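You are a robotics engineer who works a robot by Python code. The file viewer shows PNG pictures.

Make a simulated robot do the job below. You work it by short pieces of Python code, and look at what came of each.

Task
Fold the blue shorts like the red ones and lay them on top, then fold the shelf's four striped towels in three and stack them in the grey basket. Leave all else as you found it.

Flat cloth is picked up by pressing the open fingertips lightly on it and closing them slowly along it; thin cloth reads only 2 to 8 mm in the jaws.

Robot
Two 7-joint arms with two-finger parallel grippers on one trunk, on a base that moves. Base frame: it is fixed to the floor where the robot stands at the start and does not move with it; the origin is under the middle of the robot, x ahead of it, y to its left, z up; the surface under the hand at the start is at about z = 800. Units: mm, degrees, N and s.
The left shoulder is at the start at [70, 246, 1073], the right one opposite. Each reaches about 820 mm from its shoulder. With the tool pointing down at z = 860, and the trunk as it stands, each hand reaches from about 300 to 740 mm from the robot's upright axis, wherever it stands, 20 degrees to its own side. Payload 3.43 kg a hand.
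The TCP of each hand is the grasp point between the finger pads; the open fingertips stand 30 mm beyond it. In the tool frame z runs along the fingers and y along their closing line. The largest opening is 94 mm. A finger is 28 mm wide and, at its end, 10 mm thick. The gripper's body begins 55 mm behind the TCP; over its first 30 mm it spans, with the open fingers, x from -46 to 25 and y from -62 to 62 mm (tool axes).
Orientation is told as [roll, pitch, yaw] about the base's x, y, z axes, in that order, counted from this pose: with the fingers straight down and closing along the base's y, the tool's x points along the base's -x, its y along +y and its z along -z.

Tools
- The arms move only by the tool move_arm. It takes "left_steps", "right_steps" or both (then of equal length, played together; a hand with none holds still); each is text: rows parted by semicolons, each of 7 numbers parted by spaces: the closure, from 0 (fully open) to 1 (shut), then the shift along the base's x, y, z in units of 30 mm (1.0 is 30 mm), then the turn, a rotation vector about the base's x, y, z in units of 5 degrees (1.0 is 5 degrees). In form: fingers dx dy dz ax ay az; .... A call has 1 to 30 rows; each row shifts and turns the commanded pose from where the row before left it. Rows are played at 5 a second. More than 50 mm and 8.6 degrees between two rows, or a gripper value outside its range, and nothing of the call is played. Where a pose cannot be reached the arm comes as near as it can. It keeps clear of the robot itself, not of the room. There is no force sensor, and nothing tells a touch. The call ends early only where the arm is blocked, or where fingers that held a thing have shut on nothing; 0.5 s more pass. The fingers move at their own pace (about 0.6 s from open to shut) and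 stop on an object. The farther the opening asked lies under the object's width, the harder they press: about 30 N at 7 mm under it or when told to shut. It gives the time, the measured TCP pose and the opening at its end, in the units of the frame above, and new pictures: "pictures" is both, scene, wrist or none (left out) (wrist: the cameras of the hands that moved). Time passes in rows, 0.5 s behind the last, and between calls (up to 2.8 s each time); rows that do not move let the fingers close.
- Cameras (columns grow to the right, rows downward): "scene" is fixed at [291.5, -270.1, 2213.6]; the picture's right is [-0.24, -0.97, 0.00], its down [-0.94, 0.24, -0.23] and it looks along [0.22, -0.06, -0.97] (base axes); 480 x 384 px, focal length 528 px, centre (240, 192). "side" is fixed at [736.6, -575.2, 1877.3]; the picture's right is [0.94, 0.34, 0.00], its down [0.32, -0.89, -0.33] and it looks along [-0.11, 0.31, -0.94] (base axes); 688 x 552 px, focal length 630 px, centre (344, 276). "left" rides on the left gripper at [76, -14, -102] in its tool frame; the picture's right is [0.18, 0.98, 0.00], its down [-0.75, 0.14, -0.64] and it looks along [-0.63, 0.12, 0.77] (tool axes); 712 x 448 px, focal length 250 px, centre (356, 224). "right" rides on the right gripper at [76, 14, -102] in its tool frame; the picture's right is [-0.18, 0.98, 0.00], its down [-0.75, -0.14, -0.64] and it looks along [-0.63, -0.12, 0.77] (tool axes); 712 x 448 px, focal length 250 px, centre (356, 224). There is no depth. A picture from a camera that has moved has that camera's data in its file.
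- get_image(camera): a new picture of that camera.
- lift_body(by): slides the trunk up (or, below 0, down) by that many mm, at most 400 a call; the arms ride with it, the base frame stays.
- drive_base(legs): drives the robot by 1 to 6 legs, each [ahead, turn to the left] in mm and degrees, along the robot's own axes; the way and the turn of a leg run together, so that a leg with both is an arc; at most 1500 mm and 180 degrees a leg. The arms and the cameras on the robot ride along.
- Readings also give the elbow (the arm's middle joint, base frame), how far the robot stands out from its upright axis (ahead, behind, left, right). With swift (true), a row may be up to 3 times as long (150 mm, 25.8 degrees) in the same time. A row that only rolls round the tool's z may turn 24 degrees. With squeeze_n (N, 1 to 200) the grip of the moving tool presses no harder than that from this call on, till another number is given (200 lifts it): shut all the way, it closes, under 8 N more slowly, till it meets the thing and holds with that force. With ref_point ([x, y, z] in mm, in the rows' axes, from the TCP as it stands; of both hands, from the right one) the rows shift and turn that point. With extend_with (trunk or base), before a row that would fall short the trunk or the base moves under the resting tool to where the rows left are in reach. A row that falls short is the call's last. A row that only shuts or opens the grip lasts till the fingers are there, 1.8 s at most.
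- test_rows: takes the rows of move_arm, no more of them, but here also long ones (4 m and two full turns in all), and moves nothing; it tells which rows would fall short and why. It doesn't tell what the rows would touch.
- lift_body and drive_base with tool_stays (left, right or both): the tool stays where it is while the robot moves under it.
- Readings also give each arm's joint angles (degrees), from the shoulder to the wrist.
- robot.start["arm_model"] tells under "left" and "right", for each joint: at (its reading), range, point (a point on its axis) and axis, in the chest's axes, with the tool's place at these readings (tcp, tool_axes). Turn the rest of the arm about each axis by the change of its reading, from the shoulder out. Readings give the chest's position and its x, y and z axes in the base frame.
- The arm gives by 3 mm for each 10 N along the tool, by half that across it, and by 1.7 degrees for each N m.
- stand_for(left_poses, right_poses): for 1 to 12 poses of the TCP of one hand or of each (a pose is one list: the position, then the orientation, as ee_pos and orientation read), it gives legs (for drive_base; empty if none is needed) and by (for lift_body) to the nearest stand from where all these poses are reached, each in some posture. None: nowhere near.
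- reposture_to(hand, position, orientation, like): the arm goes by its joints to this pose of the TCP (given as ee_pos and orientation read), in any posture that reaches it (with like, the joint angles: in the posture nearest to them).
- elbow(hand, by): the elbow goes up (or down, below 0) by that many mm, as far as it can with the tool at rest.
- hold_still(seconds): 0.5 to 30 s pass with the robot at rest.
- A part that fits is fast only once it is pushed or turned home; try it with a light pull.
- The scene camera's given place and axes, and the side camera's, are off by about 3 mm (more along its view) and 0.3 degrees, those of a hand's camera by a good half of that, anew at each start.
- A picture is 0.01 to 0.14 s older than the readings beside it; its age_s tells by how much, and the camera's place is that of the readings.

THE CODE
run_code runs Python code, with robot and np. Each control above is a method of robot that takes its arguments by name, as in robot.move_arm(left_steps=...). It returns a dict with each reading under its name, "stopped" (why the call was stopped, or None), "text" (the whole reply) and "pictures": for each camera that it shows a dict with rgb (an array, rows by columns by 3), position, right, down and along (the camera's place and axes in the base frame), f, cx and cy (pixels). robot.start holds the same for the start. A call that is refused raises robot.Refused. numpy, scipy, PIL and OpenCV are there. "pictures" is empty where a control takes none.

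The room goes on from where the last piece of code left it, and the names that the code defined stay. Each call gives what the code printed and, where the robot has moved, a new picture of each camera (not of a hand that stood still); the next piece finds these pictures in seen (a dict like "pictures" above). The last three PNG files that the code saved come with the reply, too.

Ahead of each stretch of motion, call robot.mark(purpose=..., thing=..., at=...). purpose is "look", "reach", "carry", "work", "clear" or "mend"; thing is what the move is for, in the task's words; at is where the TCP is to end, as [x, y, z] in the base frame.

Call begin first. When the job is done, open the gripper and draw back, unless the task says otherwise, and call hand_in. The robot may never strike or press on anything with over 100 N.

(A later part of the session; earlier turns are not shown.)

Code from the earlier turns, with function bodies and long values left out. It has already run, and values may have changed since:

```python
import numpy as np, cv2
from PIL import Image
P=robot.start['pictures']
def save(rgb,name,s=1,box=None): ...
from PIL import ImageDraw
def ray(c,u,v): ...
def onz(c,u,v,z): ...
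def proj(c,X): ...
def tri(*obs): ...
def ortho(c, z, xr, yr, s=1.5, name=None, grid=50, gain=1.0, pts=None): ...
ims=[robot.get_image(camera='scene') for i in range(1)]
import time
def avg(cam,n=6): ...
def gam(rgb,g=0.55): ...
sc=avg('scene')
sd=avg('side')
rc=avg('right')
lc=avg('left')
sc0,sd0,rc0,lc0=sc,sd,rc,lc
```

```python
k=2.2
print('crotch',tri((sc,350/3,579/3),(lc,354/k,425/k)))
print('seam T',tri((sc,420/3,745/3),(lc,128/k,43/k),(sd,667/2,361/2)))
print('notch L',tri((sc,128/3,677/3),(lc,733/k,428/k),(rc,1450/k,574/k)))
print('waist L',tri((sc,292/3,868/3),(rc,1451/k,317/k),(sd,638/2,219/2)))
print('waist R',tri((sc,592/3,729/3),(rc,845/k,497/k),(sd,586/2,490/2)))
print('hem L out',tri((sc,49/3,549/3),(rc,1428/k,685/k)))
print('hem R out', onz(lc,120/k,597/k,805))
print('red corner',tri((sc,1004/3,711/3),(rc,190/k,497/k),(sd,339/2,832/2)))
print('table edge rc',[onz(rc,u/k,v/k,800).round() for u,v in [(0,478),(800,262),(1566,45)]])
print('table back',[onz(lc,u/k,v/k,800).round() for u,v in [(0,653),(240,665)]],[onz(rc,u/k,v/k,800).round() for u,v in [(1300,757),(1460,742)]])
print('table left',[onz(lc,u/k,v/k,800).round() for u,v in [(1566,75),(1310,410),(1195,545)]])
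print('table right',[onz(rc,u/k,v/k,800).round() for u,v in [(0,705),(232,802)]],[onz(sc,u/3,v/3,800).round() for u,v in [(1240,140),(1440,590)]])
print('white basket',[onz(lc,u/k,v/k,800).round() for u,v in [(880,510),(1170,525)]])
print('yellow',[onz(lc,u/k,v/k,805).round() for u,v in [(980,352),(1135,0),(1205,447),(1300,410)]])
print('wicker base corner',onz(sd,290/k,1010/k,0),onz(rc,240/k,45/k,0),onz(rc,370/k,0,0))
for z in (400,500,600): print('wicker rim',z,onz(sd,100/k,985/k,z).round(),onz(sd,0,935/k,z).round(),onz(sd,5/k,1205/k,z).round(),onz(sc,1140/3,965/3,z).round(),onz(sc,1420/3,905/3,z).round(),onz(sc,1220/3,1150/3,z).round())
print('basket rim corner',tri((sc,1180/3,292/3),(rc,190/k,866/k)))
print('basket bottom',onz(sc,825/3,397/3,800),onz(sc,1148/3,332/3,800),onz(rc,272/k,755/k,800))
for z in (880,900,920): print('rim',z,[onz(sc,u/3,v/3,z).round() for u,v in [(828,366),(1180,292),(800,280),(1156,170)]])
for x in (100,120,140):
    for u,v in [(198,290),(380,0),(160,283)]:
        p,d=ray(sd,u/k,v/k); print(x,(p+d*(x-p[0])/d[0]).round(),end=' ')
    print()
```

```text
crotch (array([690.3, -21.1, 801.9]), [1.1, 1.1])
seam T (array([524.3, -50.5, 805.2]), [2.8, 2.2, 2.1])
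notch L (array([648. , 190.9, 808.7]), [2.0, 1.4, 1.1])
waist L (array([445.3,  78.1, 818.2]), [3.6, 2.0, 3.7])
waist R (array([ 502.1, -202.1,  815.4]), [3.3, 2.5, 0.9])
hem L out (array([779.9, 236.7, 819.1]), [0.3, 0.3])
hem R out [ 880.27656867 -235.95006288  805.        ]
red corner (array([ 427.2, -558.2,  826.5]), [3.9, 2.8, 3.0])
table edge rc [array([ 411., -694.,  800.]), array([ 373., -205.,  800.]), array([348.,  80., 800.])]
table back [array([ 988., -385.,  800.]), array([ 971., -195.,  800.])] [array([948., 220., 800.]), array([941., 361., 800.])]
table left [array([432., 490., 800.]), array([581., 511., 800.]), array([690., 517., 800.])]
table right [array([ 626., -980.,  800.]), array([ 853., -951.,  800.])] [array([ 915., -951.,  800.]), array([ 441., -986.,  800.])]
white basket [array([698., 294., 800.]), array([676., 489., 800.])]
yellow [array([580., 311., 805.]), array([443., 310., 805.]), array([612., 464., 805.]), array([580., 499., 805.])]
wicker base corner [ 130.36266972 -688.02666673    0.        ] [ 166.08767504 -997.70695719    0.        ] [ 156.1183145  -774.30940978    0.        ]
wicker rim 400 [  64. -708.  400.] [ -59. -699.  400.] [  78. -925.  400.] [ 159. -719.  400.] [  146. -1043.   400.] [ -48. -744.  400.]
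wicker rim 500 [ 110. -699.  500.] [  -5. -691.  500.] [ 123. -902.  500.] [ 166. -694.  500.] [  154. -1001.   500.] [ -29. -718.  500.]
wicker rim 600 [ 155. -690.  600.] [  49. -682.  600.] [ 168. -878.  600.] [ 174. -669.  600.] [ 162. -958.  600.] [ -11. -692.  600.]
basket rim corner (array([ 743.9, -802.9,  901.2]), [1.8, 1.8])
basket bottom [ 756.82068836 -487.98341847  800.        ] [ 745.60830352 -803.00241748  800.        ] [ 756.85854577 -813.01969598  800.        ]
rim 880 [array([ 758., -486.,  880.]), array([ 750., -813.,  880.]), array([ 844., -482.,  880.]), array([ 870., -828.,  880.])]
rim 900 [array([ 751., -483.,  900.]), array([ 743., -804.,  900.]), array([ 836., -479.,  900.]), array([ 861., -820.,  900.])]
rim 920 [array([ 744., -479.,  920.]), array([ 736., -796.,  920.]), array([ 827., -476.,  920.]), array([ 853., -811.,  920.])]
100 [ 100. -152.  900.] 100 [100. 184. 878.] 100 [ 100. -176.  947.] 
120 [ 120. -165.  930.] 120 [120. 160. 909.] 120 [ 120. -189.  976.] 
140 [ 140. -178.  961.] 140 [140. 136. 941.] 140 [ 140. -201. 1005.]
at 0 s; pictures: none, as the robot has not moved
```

```python
from scipy.spatial.transform import Rotation as Ro, Slerp
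from scipy.interpolate import PchipInterpolator, CubicSpline
from scipy.optimize import least_squares
R0=np.diag([-1.,1,-1])
def rpy2R(o): return Ro.from_euler('xyz',o,degrees=True).as_matrix()@R0
def R2rpy(R): return Ro.from_matrix(R@R0).as_euler('xyz',degrees=True)
def rot(ax,deg):
    ax=np.array(ax,float); return Ro.from_rotvec(ax/np.linalg.norm(ax)*np.radians(deg)).as_matrix()
def hd(a): return np.array([np.cos(np.radians(a)),np.sin(np.radians(a)),0.])
def ori(yaw,tilt=0,tdir=0):
    # fingers down, yawed, then leaned so that the fingertips point by tilt toward heading tdir
    return rot(hd(tdir-90),tilt)@rot([0,0,1],yaw)@R0
AM=robot.start['arm_model']
def fk(h,q,chest=None):
    m=AM[h];R=np.eye(3);t=np.zeros(3);pts=[]
    for i in range(7):
        p=np.array(m['point'][i]);pts.append(R@p+t)
        Ri=rot(m['axis'][i],q[i]-m['at'][i]); t=R@(p-Ri@p)+t; R=R@Ri
    tcp=R@np.array(m['tcp'])+t; Rt=R@np.array(m['tool_axes']).T
    pts=np.array(pts)
    if chest is not None:
        cp,cR=chest; return cR@tcp+cp,cR@Rt,pts@cR.T+cp
    return tcp,Rt,pts
def chest_of(x,y,head,z=1073): return (np.array([x,y,z],float),rot([0,0,1],head))
def ik(h,p,R,chest,q0,w=0.05):
    lo,hi=np.array(AM[h]['range']).T
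    q0=np.clip(np.array(q0,float),lo+.5,hi-.5)
    def f(q):
        a,b,_=fk(h,q,chest)
        return np.r_[a-p,Ro.from_matrix(b@R.T).as_rotvec()*200,w*(q-q0)]
    s=least_squares(f,q0,bounds=(lo,hi),max_nfev=40)
    r=f(s.x); return s.x,np.linalg.norm(r[:3]),np.degrees(np.linalg.norm(r[3:6])/200)
TH=4.65
eu,ev=hd(TH),hd(TH+90)
def uv2(u,v,z=800): return eu*u+ev*v+np.array([0,0,z])
def touv(p): return np.array([np.dot(p[:2],eu[:2]),np.dot(p[:2],ev[:2])])
print(ori(0,30,0)[:,2])
for q4 in (2,10,20,40):
    q=list(AM['left']['at']);q[3]=q4;_,_,p=fk('left',q);print(q4,np.linalg.norm(p[5]-p[1]))
for z in (200,250,300): print(z,[onz(sd,u/k,v/k,z).round() for u,v in [(295,507),(205,478),(362,365),(380,592),(232,510)]])
r=robot.test_rows(left_steps='0 3 0 -3 0 0 0; 0 3 0 0 0 0 0')
print(r)
print(robot.stand_for(left_poses=[[780,220,830,0,0,15],[860,-215,840,0,0,5]],right_poses=[[465,70,830,0,0,15],[515,-185,840,0,0,5]]))
```

```text
[ 5.00000000e-01  3.06161700e-17 -8.66025404e-01]
2 624.8547798056045
10 626.7332087079304
20 624.809622491893
40 606.8219170094353
200 [array([-82., -99., 200.]), array([-213., -102.,  200.]), array([-90., 122., 200.]), array([  73., -169.,  200.]), array([-158., -131.,  200.])]
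250 [array([ -58., -113.,  250.]), array([-185., -116.,  250.]), array([-65., 102., 250.]), array([  93., -181.,  250.]), array([-132., -145.,  250.])]
300 [array([ -33., -128.,  300.]), array([-156., -130.,  300.]), array([-41.,  81., 300.]), array([ 113., -194.,  300.]), array([-105., -158.,  300.])]
{'stopped': None, 'text': 'left hand would fall short: row 2 (row 2: the arm is stretched; short by 36.0 mm and 0.0 degrees; no clear posture reaches the last pose from here; it does with the base 100.0 mm ahead and 0.0 to the left; it does with the tool turned by [0.0, -30.0, 0.0] degrees about the base axes; with extend_with the robot looks for a place from which the rows are in reach)', 'left hand would fall short': 'row 2 (row 2: the arm is stretched; short by 36.0 mm and 0.0 degrees; no clear posture reaches the last pose from here; it does with the base 100.0 mm ahead and 0.0 to the left; it does with the tool turned by [0.0, -30.0, 0.0] degrees about the base axes; with extend_with the robot looks for a place from which the rows are in reach)', 'pictures': {}}
{'stopped': None, 'text': 'legs: [[0.0, 33.7], [270.4, 0.0], [0.0, -93.7]]\nby: 100.0', 'legs': [[0.0, 33.7], [270.4, 0.0], [0.0, -93.7]], 'by': 100.0, 'pictures': {}}
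at 0 s; pictures: scene, side
```

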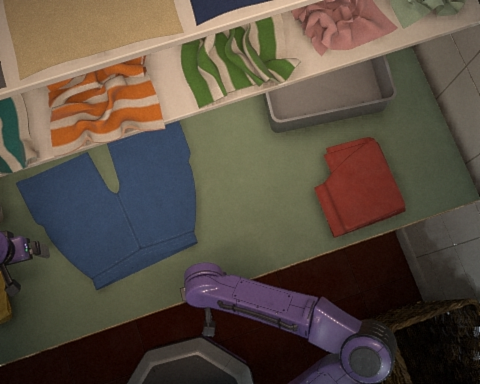

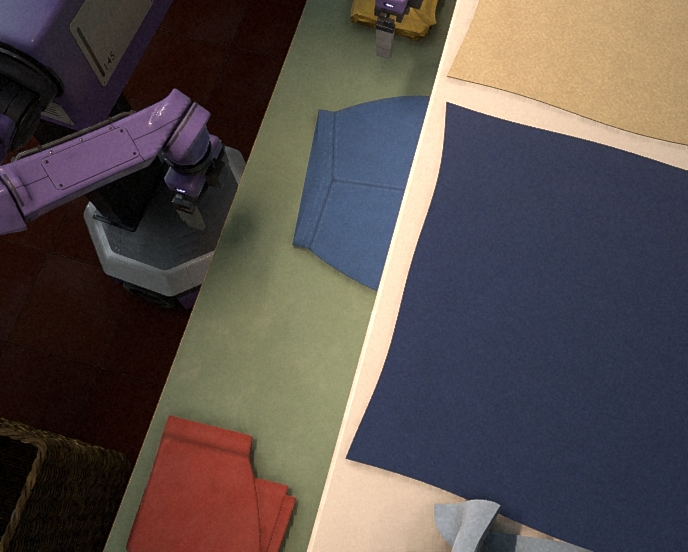

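```python
st=robot.start
def chest_now(s): return (np.array(s['chest position']),np.array(s['chest axes']).T)
def overlay(c,s,name,sc_=2,box=None):
    im=Image.fromarray(gam(c['rgb'],0.7)).resize((c['rgb'].shape[1]*sc_,c['rgb'].shape[0]*sc_),Image.LANCZOS);d=ImageDraw.Draw(im)
    for h in ('left','right'):
        t,R,p=fk(h,s[h+'_joint angles'],chest_now(s))
        for X,r in [(p[3],60),(p[4],40),(p[5],50),(p[6],40),(t,5),(t+30*R[:,2],3),(t+R@np.array([76,14 if h=='right' else -14,-102]),20)]:
            u=proj(c,X)*sc_;w=(X-c['position'])@c['along'];rr=r*c['f']/w*sc_
            d.ellipse([u[0]-rr,u[1]-rr,u[0]+rr,u[1]+rr],outline=(0,255,0))
    if box: im=im.crop(box)
    im.save(name)
overlay(sd,st,'a.png',3,(0,0,1400,1000))
ortho(sc,806,(400,900),(-300,300),2.4,'b.png',gain=1.5)
a=ortho(dict(sd,rgb=gam(sd['rgb'])),0,(-700,700),(-1100,1100),0.35,grid=100);b=ortho(dict(sc,rgb=gam(sc['rgb'])),0,(-700,700),(-1100,1100),0.35,grid=100)
Image.fromarray(np.vstack([np.array(a),np.array(b)])).save('c.png')
# fingertip corners in tool frame
Rr=rpy2R(st['right_orientation']);pr=np.array(st['right_ee_pos'])
for u,v,y in [(599,386,-47),(635,465,-47),(968,320,47),(966,415,47)]:
    p,d=ray(rc,u/k,v/k);p=Rr.T@(p-pr);d=Rr.T@d;print((p+d*(y-p[1])/d[1]).round(1))
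```

```text
[ 13.8 -47.   25.9]
[-12.9 -47.   26. ]
[16.4 47.  21.2]
[-9.6 47.  20.5]
at 0 s; pictures: a.png, b.png, c.png
```

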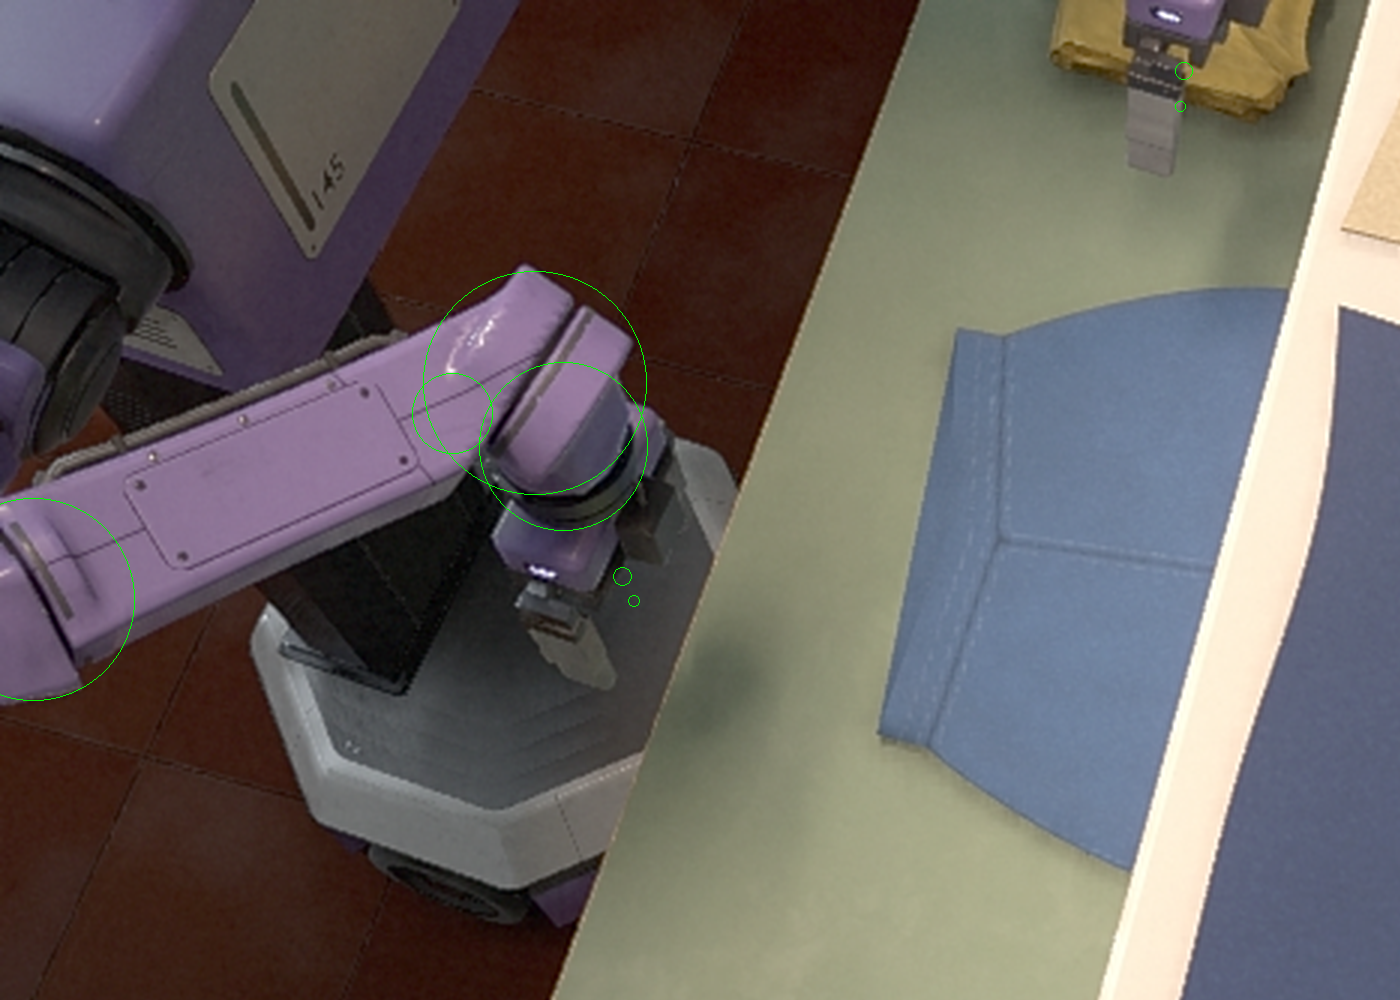

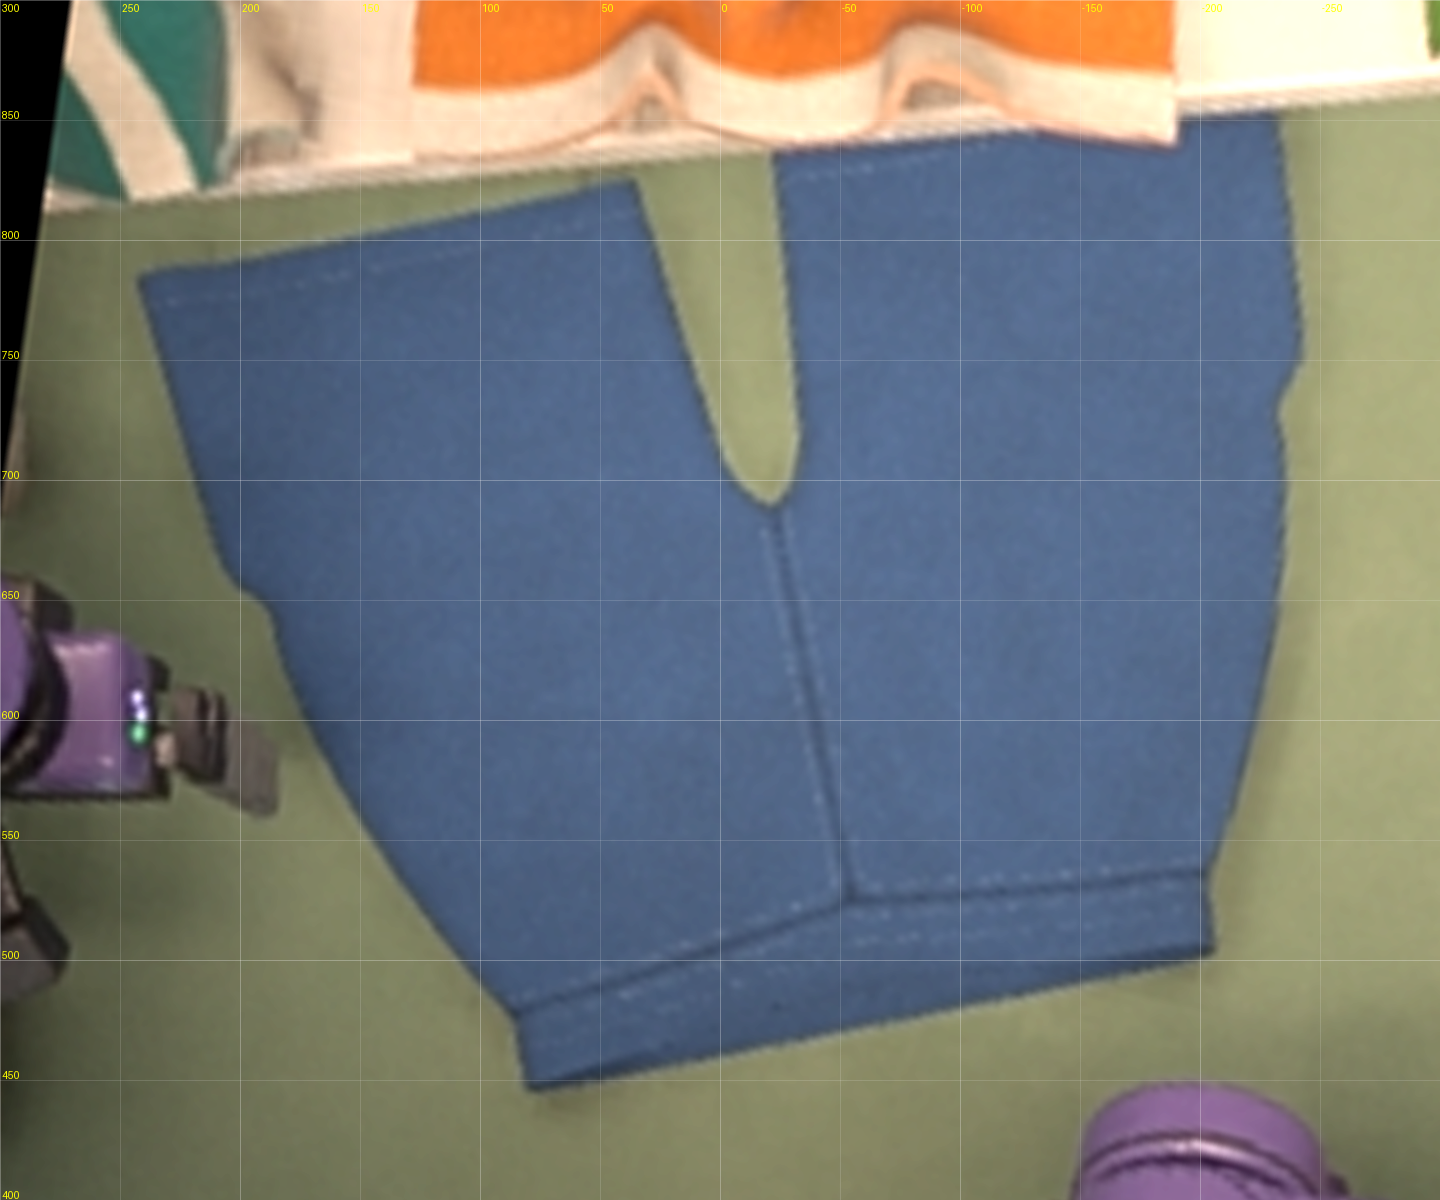

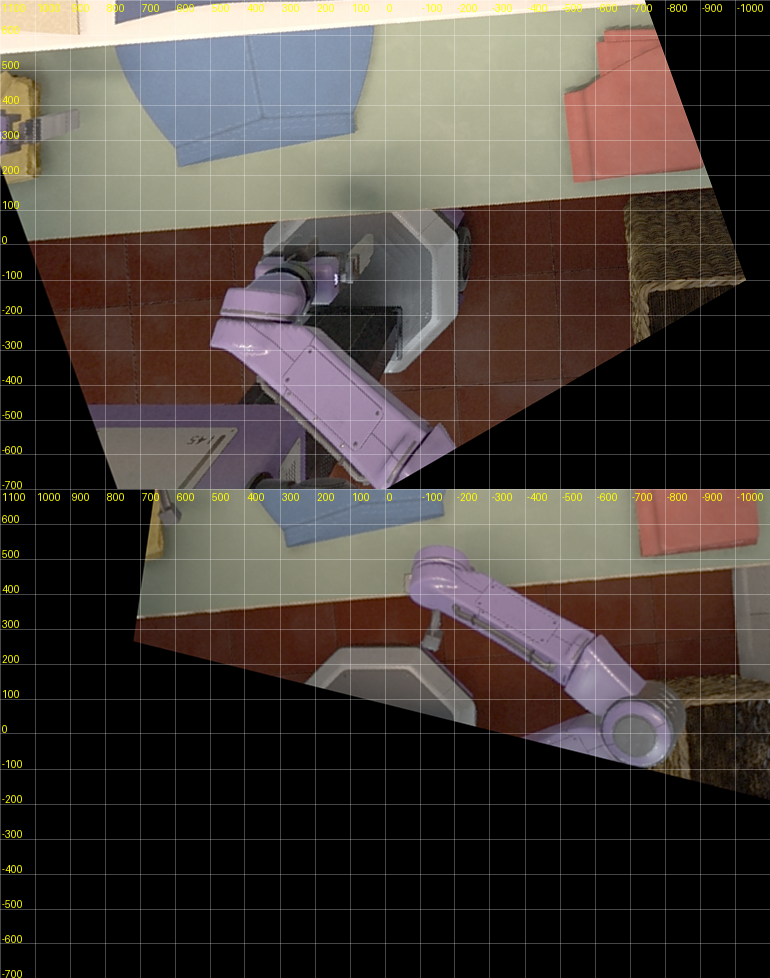

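```python
S=dict(robot.start)   # latest readings
CMD={h:[np.array(S[h+'_ee_pos']),rpy2R(S[h+'_orientation']),0.0] for h in ('left','right')}
def meas(h): return np.array(S[h+'_ee_pos']),rpy2R(S[h+'_orientation'])
def sync(hs=('left','right')):
    for h in hs: CMD[h][0],CMD[h][1]=meas(h)
def cl(w): return float(np.clip(1-w/94.,0,1))
def dense(start,keys):
    # keys: (rows, pos, R, closure); None keeps the value
    T=[0];Pp=[np.array(start[0],float)];Rr=[start[1]];C=[start[2]]
    for n,p,R,c in keys:
        T.append(T[-1]+n);Pp.append(Pp[-1] if p is None else np.array(p,float));Rr.append(Rr[-1] if R is None else R);C.append(C[-1] if c is None else c)
    T=np.array(T,float);t=np.arange(1,int(T[-1])+1)
    Te=np.r_[-1,T,T[-1]+1]
    def ease(Y):
        Y=np.array(Y,float);Ye=np.concatenate([Y[:1],Y,Y[-1:]]);a=PchipInterpolator(Te,Ye)(t)
        b=np.stack([np.interp(t,T,y) for y in Y.reshape(len(T),-1).T],-1).reshape(a.shape)
        return 0.7*a+0.3*b
    pos=ease(Pp)
    ang=np.r_[0,np.cumsum([Ro.from_matrix(b@a.T).magnitude()+1e-9 for a,b in zip(Rr[:-1],Rr[1:])])]
    Rs=Slerp(ang,Ro.from_matrix(np.array(Rr)))(np.clip(ease(ang),0,ang[-1])).as_matrix()
    return [[p,R,float(c)] for p,R,c in zip(pos,Rs,np.interp(t,T,C))]
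def rows(start,D,check=True):
    out=[];p,R=start[0],start[1]
    for q,Q,c in D:
        d=(q-p);a=np.degrees(Ro.from_matrix(Q@R.T).as_rotvec())
        if check: assert np.linalg.norm(d)<=49.8 and np.linalg.norm(a)<=8.55,('row too long',len(out),np.linalg.norm(d),np.linalg.norm(a))
        out.append('%.4f %.4f %.4f %.4f %.4f %.4f %.4f'%(c,*(d/30),*(a/5)));p,R=q,Q
    return '; '.join(out)
SH=dict(u=677.,z0=1180.,z1=1200.,t0=1480.,t1=1500.)
def boxd(X,u0,z0,z1):
    u=X[...,:2]@eu[:2];du=np.maximum(u0-u,0);dz=np.maximum(np.maximum(z0-X[...,2],X[...,2]-z1),0);return np.hypot(du,dz)
def spheres(h,q,ch):
    t,R,p=fk(h,q,ch);L=[(p[3],65),(p[5],52),(p[6],45)]
    L+=[(p[3]+(p[5]-p[3])*s,45) for s in (.25,.45,.65,.85)]
    L+=[(t+R@np.array([76,14 if h=='right' else -14,-102]),25)]
    L+=[(t+R@np.array([-10,y,z]),38) for y in (-30,30) for z in (-90,-110)]
    return L
def clear(h,q,ch):
    L=spheres(h,q,ch)
    return [round(float(min(boxd(X,SH['u'],a,b)-r for X,r in L))) for a,b in ((SH['z0'],SH['z1']),(SH['t0'],SH['t1']))]
def report():
    print('t',S['time_s'],'base',S['robot x, y, heading'],'chest z',S['chest position'][2],'stopped',S['stopped'])
    for h in ('left','right'):
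        p,R=meas(h)
        print(' ',h,S[h+'_ee_pos'],S[h+'_orientation'],'open',S[h+'_opening'],'err',(p-CMD[h][0]).round(1),round(np.degrees(Ro.from_matrix(R@CMD[h][1].T).magnitude()),1),'elbow',S[h+'_elbow'],'q',np.round(S[h+'_joint angles']).astype(int).tolist(),'shelf gap',clear(h,S[h+'_joint angles'],chest_now(S)))
def take(r):
    global S
    S=dict(S,**{a:b for a,b in r.items()})
    extra=[a for a in r if a not in robot.start]
    for a in extra: print('  !',a,r[a])
def plan(L=None,R=None):
    D={}
    if L: D['left']=dense(CMD['left'],L)
    if R: D['right']=dense(CMD['right'],R)
    n=max(len(d) for d in D.values())
    for h in D: D[h]+= [D[h][-1]]*(n-len(D[h]))
    return D,n
def test(L=None,R=None):
    D,n=plan(L,R)
    for h in D: rows(CMD[h],D[h])
    idx=np.unique(np.linspace(0,n-1,min(n,30)).round().astype(int))
    r=robot.test_rows(**{h+'_steps':rows(CMD[h],[D[h][i] for i in idx],False) for h in D});print('test',n,'rows:',r['text']);return r
def go(L=None,R=None,quiet=False,**kw):
    D,n=plan(L,R);t0=time.time()
    for h in D: rows(CMD[h],D[h])
    for i in range(0,n,30):
        r=robot.move_arm(**{h+'_steps':rows(CMD[h],D[h][i:i+30]) for h in D},**kw)
        for h in D: CMD[h]=list(D[h][min(i+30,n)-1])
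        take(r)
        if r['stopped'] or any('short' in a for a in r):
            print(r['text']);report();raise RuntimeError('stopped')
    if not quiet: report();print('  wall',round(time.time()-t0))
    return r
def drive(legs,**kw):
    t0=time.time();r=robot.drive_base(legs=legs,**kw);take(r);sync();report();print('  wall',round(time.time()-t0));return r
def lift(by,**kw):
    r=robot.lift_body(by=by,**kw);take(r);sync();report();return r
def test_at(base,L=None,R=None,dz=0):
    # poses given in the world for a base that stands elsewhere
    x,y,a=S['robot x, y, heading'];Q=rot([0,0,1],a-base[2])
    def tr(p,Rm): return [Q@(np.array(p,float)-[base[0],base[1],dz])+[x,y,0],Q@Rm,0.0]
    kw={h+'_steps':rows(CMD[h],[tr(*k_) for k_ in K],False) for h,K in (('left',L),('right',R)) if K}
    print(base,robot.test_rows(**kw)['text'])
for b in [(160,-100,0),(160,-100,5),(140,-100,0)]:
    test_at(b,L=[([670,200,930],ori(10,25,10)),([760,212,829],ori(16)),([765,200,900],ori(16)),([790,100,900],ori(14,15,-10))],R=[([480,-40,930],ori(10)),([465,62,829],ori(11)),([468,55,900],ori(11)),([480,-10,900],ori(11))])
for b in [(160,-100,-25),(160,-100,-30)]:
    test_at(b,L=[([790,100,900],ori(14,15,-10)),([815,-50,920],ori(11,15,-10)),([838,-210,840],ori(6,10,40))],R=[([480,-10,900],ori(11)),([495,-100,900],ori(11)),([515,-185,840],ori(11,25,100))])
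```

```text
(160, -100, 0) every row is in reach
(160, -100, 5) every row is in reach
(140, -100, 0) every row is in reach
(160, -100, -25) every row is in reach
(160, -100, -30) right hand would fall short: row 1 (row 1: joint 2 at its end (1 is at the shoulder); short by 24.0 mm and 2.0 degrees; another posture of the arm reaches the last pose; with extend_with the robot looks for a place from which the rows are in reach)
at 0 s; pictures: scene, side
```

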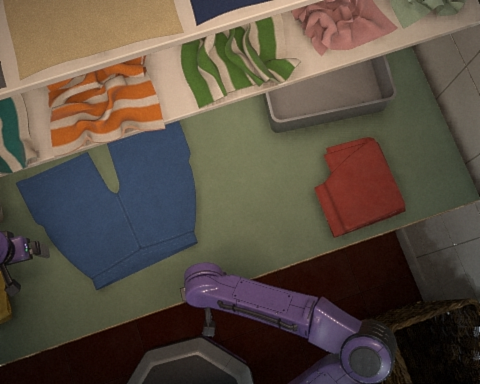

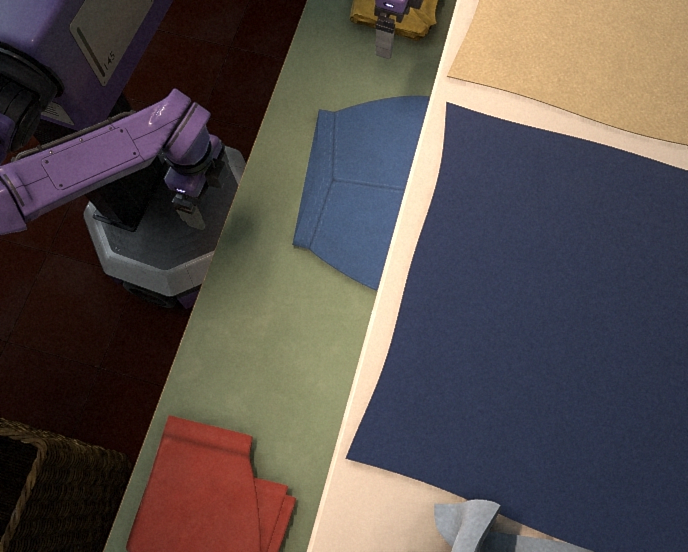

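```python
L=[(8,[510,300,915],ori(14,25,14),cl(52))]
R=[(8,[335,20,915],ori(11),cl(52))]
test(L,R)
robot.mark(purpose='reach',thing='blue shorts',at=[757,213,830])
r=go(L,R)
```

```text
test 8 rows: every row is in reach
  ! left joints allow a turn about the tool's z of [260.0, -140.0]
  ! right joints allow a turn about the tool's z of [130.0, -330.0]
t 2.2 base [-3.6, 1.6, 0.2] chest z 1072.9 stopped None
  left [510.0, 299.9, 915.3] [0.2, -24.9, 14.0] open 52.0 err [ 0.  -0.1  0.3] 0.2 elbow [204.0, 247.0, 1331.0] q [158, 0, -6, 120, -1, -16, 18] shelf gap [190, 387]
  right [334.4, 20.3, 915.1] [0.0, -0.1, 10.8] open 52.0 err [-0.6  0.3  0.1] 0.2 elbow [288.0, -272.0, 1263.0] q [134, 10, 62, 118, -35, -69, 94] shelf gap [299, 400]
  wall 1
at 2 s; pictures: scene, right, left, side
```

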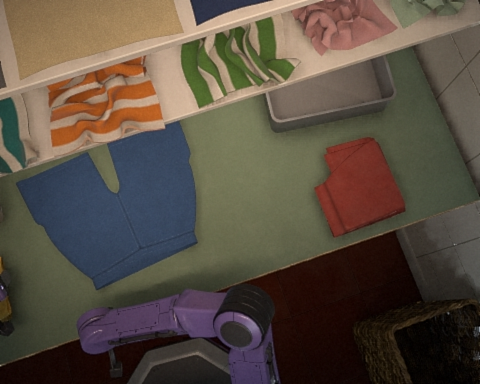

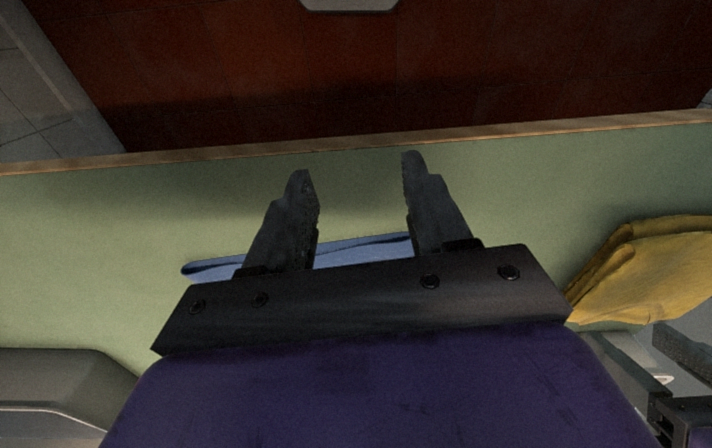

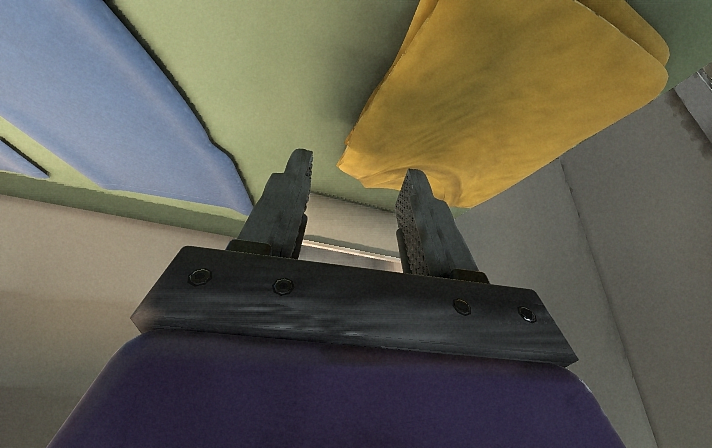

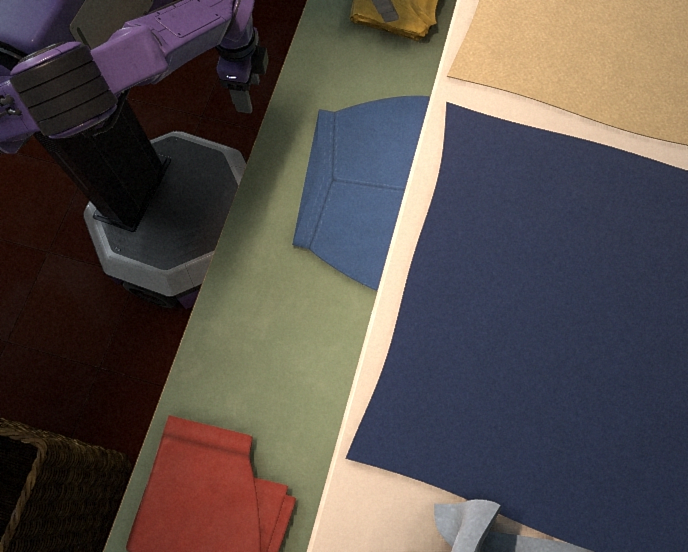

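```python
import matplotlib; matplotlib.use('Agg'); import matplotlib.pyplot as plt
sc=avg('scene',10);sd=avg('side',4)
def samp(c,X):
    uv=proj(c,X).astype(np.float32);return cv2.remap(c['rgb'].astype(np.float32),uv[...,0]-.5,uv[...,1]-.5,cv2.INTER_CUBIC)
fig,ax=plt.subplots(3,1,figsize=(13,11))
us=np.arange(655,700,.25)
for a,(c,z,vs) in zip(ax,[(sc,1502,[(-370,-330),(-470,-420),(-150,-100),(-560,-520)]),(sd,1502,[(-370,-330),(-650,-600),(-500,-450)]),(sc,1200,[(-330,-280),(-680,-620),(-900,-840),(20,60)])]):
    for v0,v1 in vs:
        V=np.linspace(v0,v1,60);X=us[:,None,None]*eu+V[None,:,None]*ev+np.array([0,0,z])
        a.plot(us,samp(c,X).mean((1,2)),label=str((v0,v1)))
    a.legend();a.grid();a.set_title('z=%d cam u=%.0f'%(z,touv(c['position'])[0]))
plt.savefig('a.png');plt.close()
c=seen['left']
for u,v in [(0,447),(45,447),(630,447),(711,447)]:
    p,d=ray(c,u,v);s=(730-p@eu)/(d@eu);print((p+s*d).round())
save(gam(c['rgb'],.7)[::-1,::-1],'b.png',2)
```

```text
Traceback (most recent call last):
  File "code10", line 2, in <module>
    import matplotlib; matplotlib.use('Agg'); import matplotlib.pyplot as plt
    ^^^^^^^^^^^^^^^^^
ModuleNotFoundError: No module named 'matplotlib'
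at 2 s; pictures: none, as the robot has not moved
```

```python
sc=avg('scene',10);sd=avg('side',4)
def samp(c,X):
    uv=proj(c,X).astype(np.float32);return cv2.remap(c['rgb'].astype(np.float32),uv[...,0]-.5,uv[...,1]-.5,cv2.INTER_CUBIC)
us=np.arange(662,694,1.)
print(us.astype(int).tolist())
for (c,z,vs) in [(sc,1502,[(-370,-330),(-470,-420),(-150,-100),(-560,-520)]),(sd,1502,[(-370,-330),(-650,-600),(-500,-450)]),(sc,1200,[(-330,-280),(-680,-620),(-900,-840),(20,60)])]:
    print('z',z,'cam u',touv(c['position'])[0])
    for v0,v1 in vs:
        V=np.linspace(v0,v1,60);X=us[:,None,None]*eu+V[None,:,None]*ev+np.array([0,0,z])
        print(samp(c,X)[...,0].mean(1).round().astype(int).tolist())
c=seen['left']
for u,v in [(0,447),(45,447),(630,447),(711,447)]:
    p,d=ray(c,u,v);s=(730-p@eu)/(d@eu);print((p+s*d).round())
save(gam(c['rgb'],.7)[::-1,::-1],'b.png',2)
ortho(sc,1200,(640,920),(-950,200),1.35,'a.png')
```

```text
[662, 663, 664, 665, 666, 667, 668, 669, 670, 671, 672, 673, 674, 675, 676, 677, 678, 679, 680, 681, 682, 683, 684, 685, 686, 687, 688, 689, 690, 691, 692, 693]
z 1502 cam u 268.6438626346213
[84, 83, 82, 81, 87, 115, 157, 180, 182, 179, 177, 175, 178, 193, 216, 231, 228, 215, 206, 205, 206, 207, 205, 200, 195, 194, 192, 187, 182, 179, 180, 180]
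[95, 97, 98, 99, 104, 119, 150, 179, 187, 185, 183, 181, 181, 190, 212, 233, 239, 229, 217, 213, 213, 214, 213, 213, 212, 211, 209, 208, 207, 207, 209, 211]
[148, 148, 146, 143, 144, 153, 161, 161, 159, 157, 156, 157, 170, 190, 204, 204, 192, 184, 182, 183, 182, 181, 180, 179, 179, 178, 176, 174, 172, 169, 166, 161]
[133, 131, 127, 121, 115, 116, 142, 179, 187, 170, 152, 137, 123, 112, 107, 102, 90, 71, 50, 33, 15, 2, -2, 0, 0, 0, 0, 0, 0, 0, 0, 0]
z 1502 cam u 687.5447465791559
[118, 118, 118, 117, 117, 117, 116, 116, 116, 116, 116, 116, 116, 115, 117, 248, 255, 254, 252, 254, 254, 254, 252, 247, 243, 244, 241, 222, 211, 212, 211, 212]
[128, 125, 129, 133, 134, 135, 136, 136, 137, 136, 136, 136, 137, 134, 251, 254, 253, 246, 247, 245, 243, 241, 216, 194, 192, 191, 191, 189, 189, 189, 189, 188]
[81, 81, 81, 82, 81, 82, 82, 83, 83, 83, 84, 85, 86, 83, 163, 259, 255, 252, 253, 254, 254, 254, 254, 254, 254, 254, 254, 254, 253, 256, 198, 120]
z 1200 cam u 268.6438626346213
[88, 88, 88, 88, 89, 89, 89, 89, 89, 88, 87, 89, 97, 117, 141, 158, 163, 166, 175, 194, 213, 222, 221, 214, 210, 209, 209, 209, 210, 209, 209, 209]
[108, 108, 108, 108, 108, 108, 108, 108, 108, 108, 108, 107, 107, 109, 117, 132, 145, 150, 152, 159, 175, 193, 206, 208, 205, 201, 199, 198, 198, 198, 198, 198]
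[100, 100, 100, 99, 99, 99, 99, 99, 99, 99, 99, 98, 98, 97, 99, 106, 116, 124, 127, 128, 133, 143, 154, 160, 161, 158, 157, 156, 156, 156, 156, 156]
[75, 76, 76, 77, 77, 78, 78, 78, 77, 77, 77, 80, 89, 100, 108, 112, 111, 107, 104, 103, 103, 103, 103, 103, 104, 104, 104, 103, 102, 102, 101, 100]
[ 723.  120. 1063.]
[ 720.  146. 1064.]
[ 666.  813. 1079.]
[ 650. 1013. 1084.]
at 2 s; pictures: b.png, a.png
```

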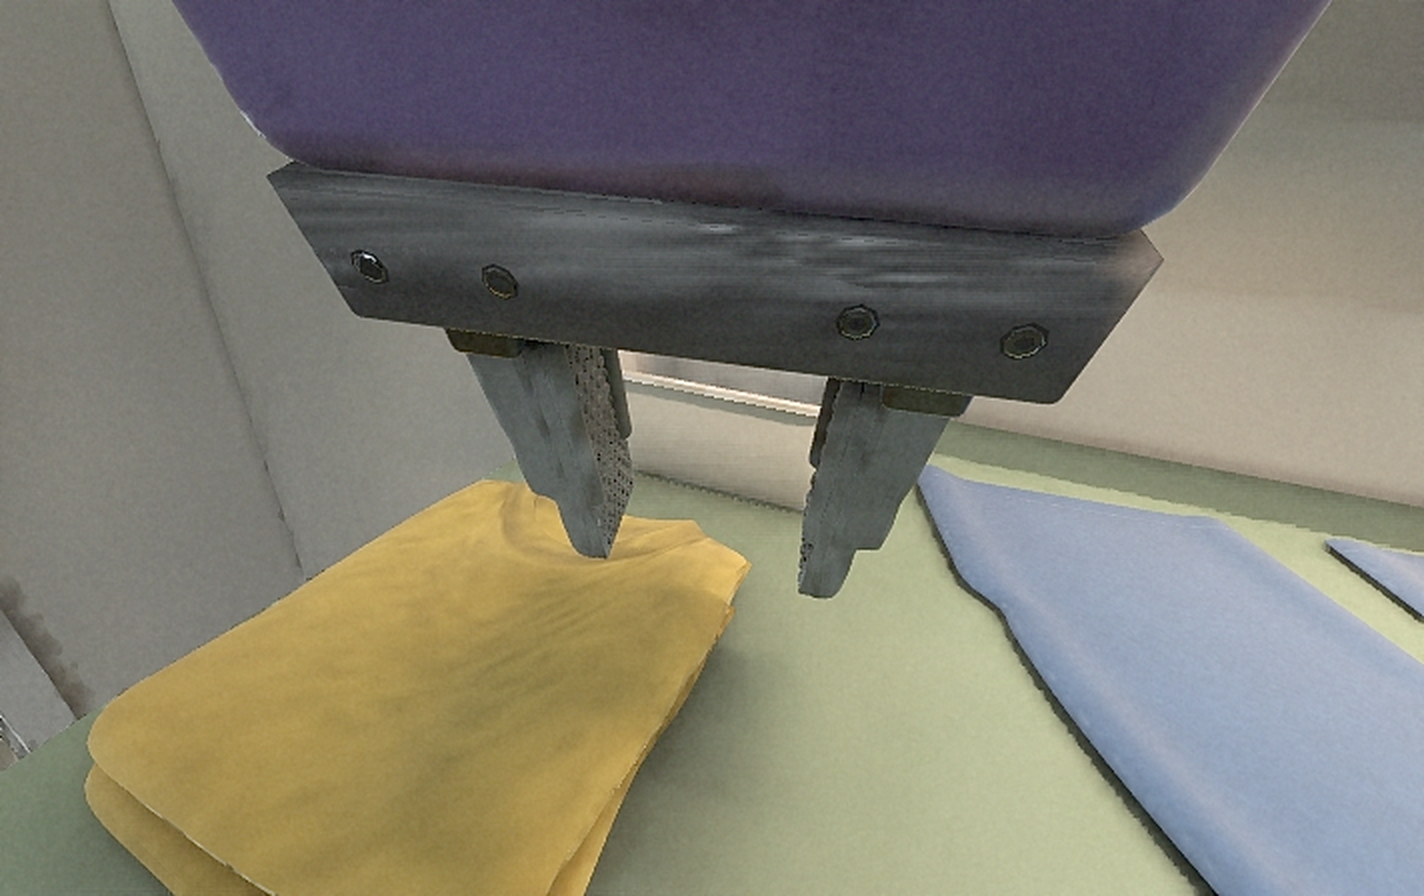

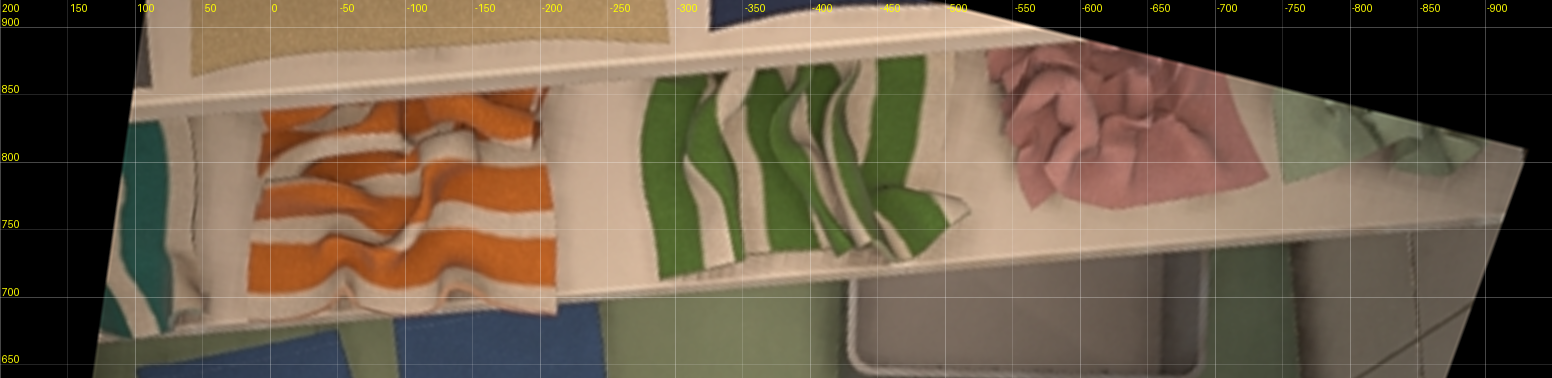

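```python
SH.update(u=675.,z0=1195.,z1=1215.,t0=1483.,t1=1502.)
def simgap(h,seq,q=None,z=1073):
    q=np.array(S[h+'_joint angles'] if q is None else q,float)
    for b,p,Rm in seq:
        ch=chest_of(*b,z);q,e,ea=ik(h,np.array(p,float),Rm,ch,q);_,_,pp=fk(h,q,ch)
        print(b,np.round(p),'err %.0f %.0f'%(e,ea),'reach %.0f'%np.linalg.norm(pp[5]-pp[1]),'elbow',pp[3].round(),'gap',clear(h,q,ch),q.round())
    return q
b0=(160,-100,0);b1=(160,-100,-25)
for z in (1073,1020):
    print(z)
    simgap('left',[(b0,[670,200,915],ori(14,25,14)),(b0,[740,212,870],ori(16,8,16)),(b0,[757,213,830],ori(16)),(b0,[765,180,890],ori(16,12,16)),(b0,[780,120,920],ori(14,20,11)),(b1,[815,-80,920],ori(11,20,11)),(b1,[838,-210,840],ori(6,12,40))],z=z)
```

```text
1073
(160, -100, 0) [670 200 915] err 0 0 reach 364 elbow [ 364.  148. 1331.] gap [77, 271] [158.  -0.  -6. 120.  -1. -16.  18.]
(160, -100, 0) [740 212 870] err 0 0 reach 488 elbow [ 449.  179. 1262.] gap [32, 242] [137.   6.  -4.  89.   7. -46.  24.]
(160, -100, 0) [757 213 830] err 0 0 reach 534 elbow [ 482.  187. 1212.] gap [44, 260] [125.   8.  -2.  74.  12. -59.  27.]
(160, -100, 0) [765 180 890] err 0 0 reach 498 elbow [ 449.  154. 1264.] gap [18, 242] [137.   1.  -2.  86.   9. -46.  28.]
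(160, -100, 0) [780 120 920] err 0 0 reach 489 elbow [ 433.  115. 1279.] gap [16, 245] [141.  -6.   1.  89.   8. -38.  30.]
(160, -100, -25) [815 -80 920] err 0 0 reach 464 elbow [ 482.  -26. 1288.] gap [-5, 212] [144. -10.  -9.  96.  13. -38.  44.]
(160, -100, -25) [ 838 -210  840] err 0 0 reach 584 elbow [ 542.  -81. 1162.] gap [53, 286] [114. -14.  -6.  54.  18. -67.  60.]
1020
(160, -100, 0) [670 200 915] err 0 0 reach 370 elbow [ 329.  149. 1294.] gap [77, 310] [166.  -0.  -6. 119.   1. -26.  20.]
(160, -100, 0) [740 212 870] err 0 0 reach 490 elbow [ 428.  177. 1231.] gap [45, 279] [143.   6.  -4.  88.  10. -54.  26.]
(160, -100, 0) [757 213 830] err 0 0 reach 531 elbow [ 466.  186. 1185.] gap [61, 291] [131.   8.  -2.  75.  14. -65.  29.]
(160, -100, 0) [765 180 890] err 0 0 reach 501 elbow [ 430.  154. 1231.] gap [31, 279] [142.   1.  -2.  85.  11. -53.  30.]
(160, -100, 0) [780 120 920] err 0 0 reach 494 elbow [ 414.  118. 1244.] gap [29, 282] [146.  -6.   1.  87.  10. -46.  32.]
(160, -100, -25) [815 -80 920] err 0 0 reach 470 elbow [ 464.  -15. 1253.] gap [8, 249] [150.  -9.  -9.  94.  14. -47.  45.]
(160, -100, -25) [ 838 -210  840] err 0 0 reach 582 elbow [ 534.  -75. 1136.] gap [68, 312] [120. -14.  -5.  55.  20. -73.  61.]
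at 2 s; pictures: none, as the robot has not moved
```

```python
def take(r):
    global S
    S=dict(S,**r)
    for a in r:
        if a not in robot.start and 'allow a turn' not in a: print('  !',a,r[a])
def legs_to(x,y,a,back=False):
    x0,y0,a0=S['robot x, y, heading'];d=np.hypot(x-x0,y-y0);t=np.degrees(np.arctan2(y-y0,x-x0))
    if back: t+=180;d=-d
    w=lambda q:(q+180)%360-180
    return [l for l in [[0,round(w(t-a0),1)],[round(d,1),0],[0,round(w(a-t),1)]] if abs(l[0])>1 or abs(l[1])>.7]
lift(-35)
lg=legs_to(160,-100,0);print(lg)
r=drive(lg)
```

```text
t 3.2 base [-3.6, 1.6, 0.2] chest z 1037.4 stopped None
  left [510.1, 299.9, 880.6] [0.2, -24.9, 14.0] open 52.0 err [0. 0. 0.] 0.0 elbow [203.0, 248.0, 1296.0] q [159, 0, -6, 120, -3, -16, 19] shelf gap [211, 412]
  right [334.7, 20.5, 880.7] [0.1, -0.2, 10.8] open 52.0 err [0. 0. 0.] 0.0 elbow [290.0, -274.0, 1226.0] q [133, 11, 62, 117, -36, -70, 94] shelf gap [310, 418]
[[0, np.float64(-32.0)], [np.float64(192.6), 0], [0, np.float64(31.8)]]
t 8.1 base [166.8, -100.7, 0.8] chest z 1037.6 stopped None
  left [669.8, 208.1, 880.1] [0.1, -25.0, 15.0] open 52.0 err [0. 0. 0.] 0.0 elbow [364.0, 151.0, 1296.0] q [158, 0, -6, 120, -3, -16, 19] shelf gap [104, 288]
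  right [499.5, -74.6, 879.6] [0.1, -0.1, 11.8] open 52.0 err [0. 0. 0.] 0.0 elbow [460.0, -369.0, 1227.0] q [133, 10, 62, 117, -36, -69, 94] shelf gap [170, 291]
  wall 3
at 8 s; pictures: scene, right, left, side
```

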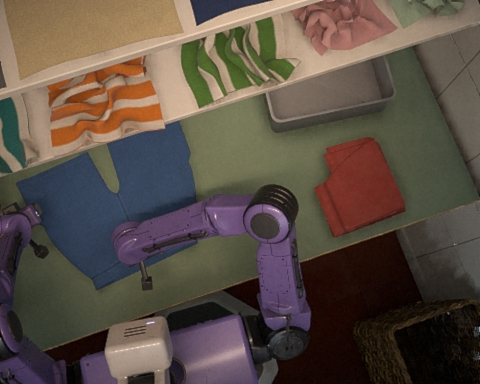

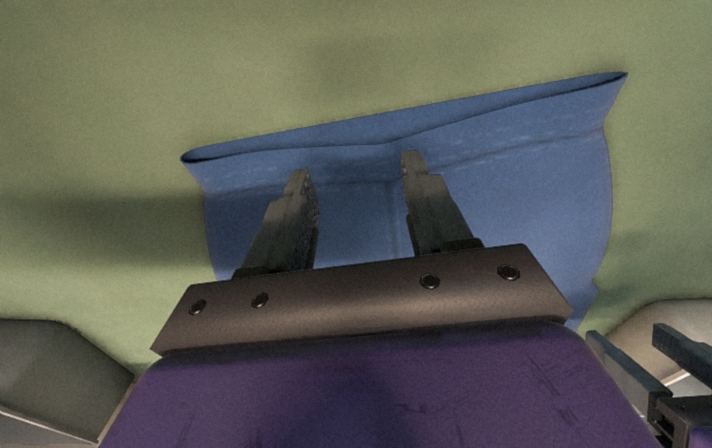

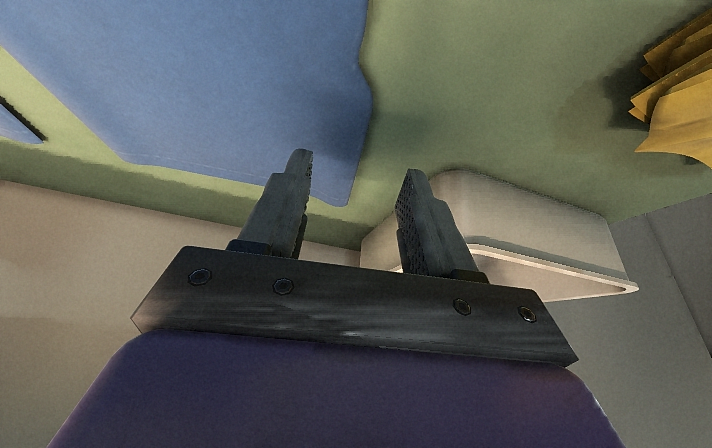

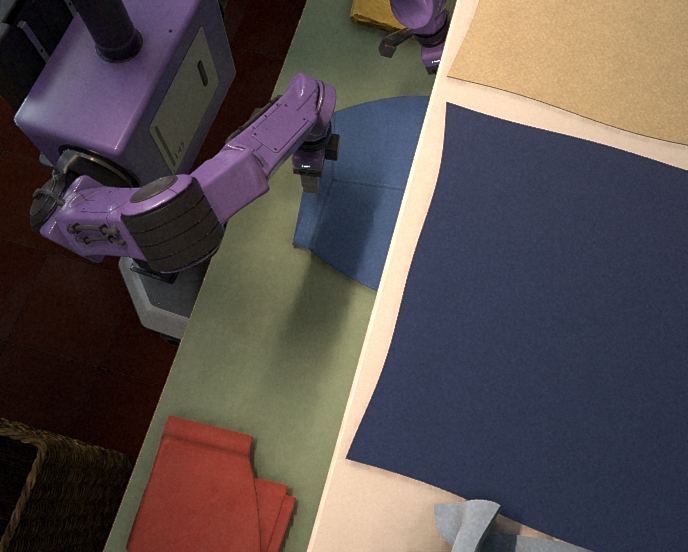

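```python
lc=avg('left');rc=avg('right')
save(gam(lc['rgb'],.8),'a.png',4,(300,100,660,320))
save(gam(rc['rgb'],.7),'b.png',4,(400,40,712,400))
print('hem corner',tri((lc,347,206),(sc0,49/3,549/3),(rc0,1428/2.2,685/2.2)))
print('hem in',tri((lc,128,163),(sc0,262/3,457/3)))
print('waist L',tri((rc,627,73),(rc0,1451/2.2,317/2.2),(sc0,292/3,868/3)))
print('waist R',tri((rc,181,158),(rc0,845/2.2,497/2.2),(sc0,592/3,729/3)))
print('wb bottom',[onz(lc,u,v,800).round() for u,v in [(447,169),(430,178),(362,237),(605,217)]])
for z in (880,890,900): print(z,[onz(lc,u,v,z).round() for u,v in [(470,246),(638,290),(392,270)]],[onz(rc,u,v,z).round() for u,v in [(645,392),(675,375)]],onz(lc0,900/2.2,582/2.2,z).round(),onz(lc0,1250/2.2,615/2.2,z).round())
ortho(lc,810,(640,860),(100,340),4,'c.png',grid=20)
```

```text
hem corner (array([781.3, 240.2, 814.8]), [3.9, 2.1, 3.2])
hem in (array([826.7,  38.3, 804.2]), [2.2, 2.2])
waist L (array([444.2,  75.2, 820.5]), [1.5, 2.3, 1.9])
waist R (array([ 503.6, -202. ,  813.6]), [1.9, 2.4, 3.8])
wb bottom [array([694., 299., 800.]), array([712., 295., 800.]), array([873., 305., 800.]), array([673., 493., 800.])]
880 [array([671., 287., 880.]), array([665., 475., 880.]), array([749., 279., 880.])] [array([773., 288., 880.]), array([718., 278., 880.])] [678. 288. 880.] [669. 484. 880.]
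890 [array([653., 267., 890.]), array([648., 423., 890.]), array([718., 260., 890.])] [array([739., 253., 890.]), array([689., 244., 890.])] [667. 282. 890.] [658. 469. 890.]
900 [array([635., 246., 900.]), array([631., 371., 900.]), array([688., 241., 900.])] [array([705., 217., 900.]), array([661., 210., 900.])] [656. 277. 900.] [648. 453. 900.]
at 8 s; pictures: a.png, b.png, c.png
```

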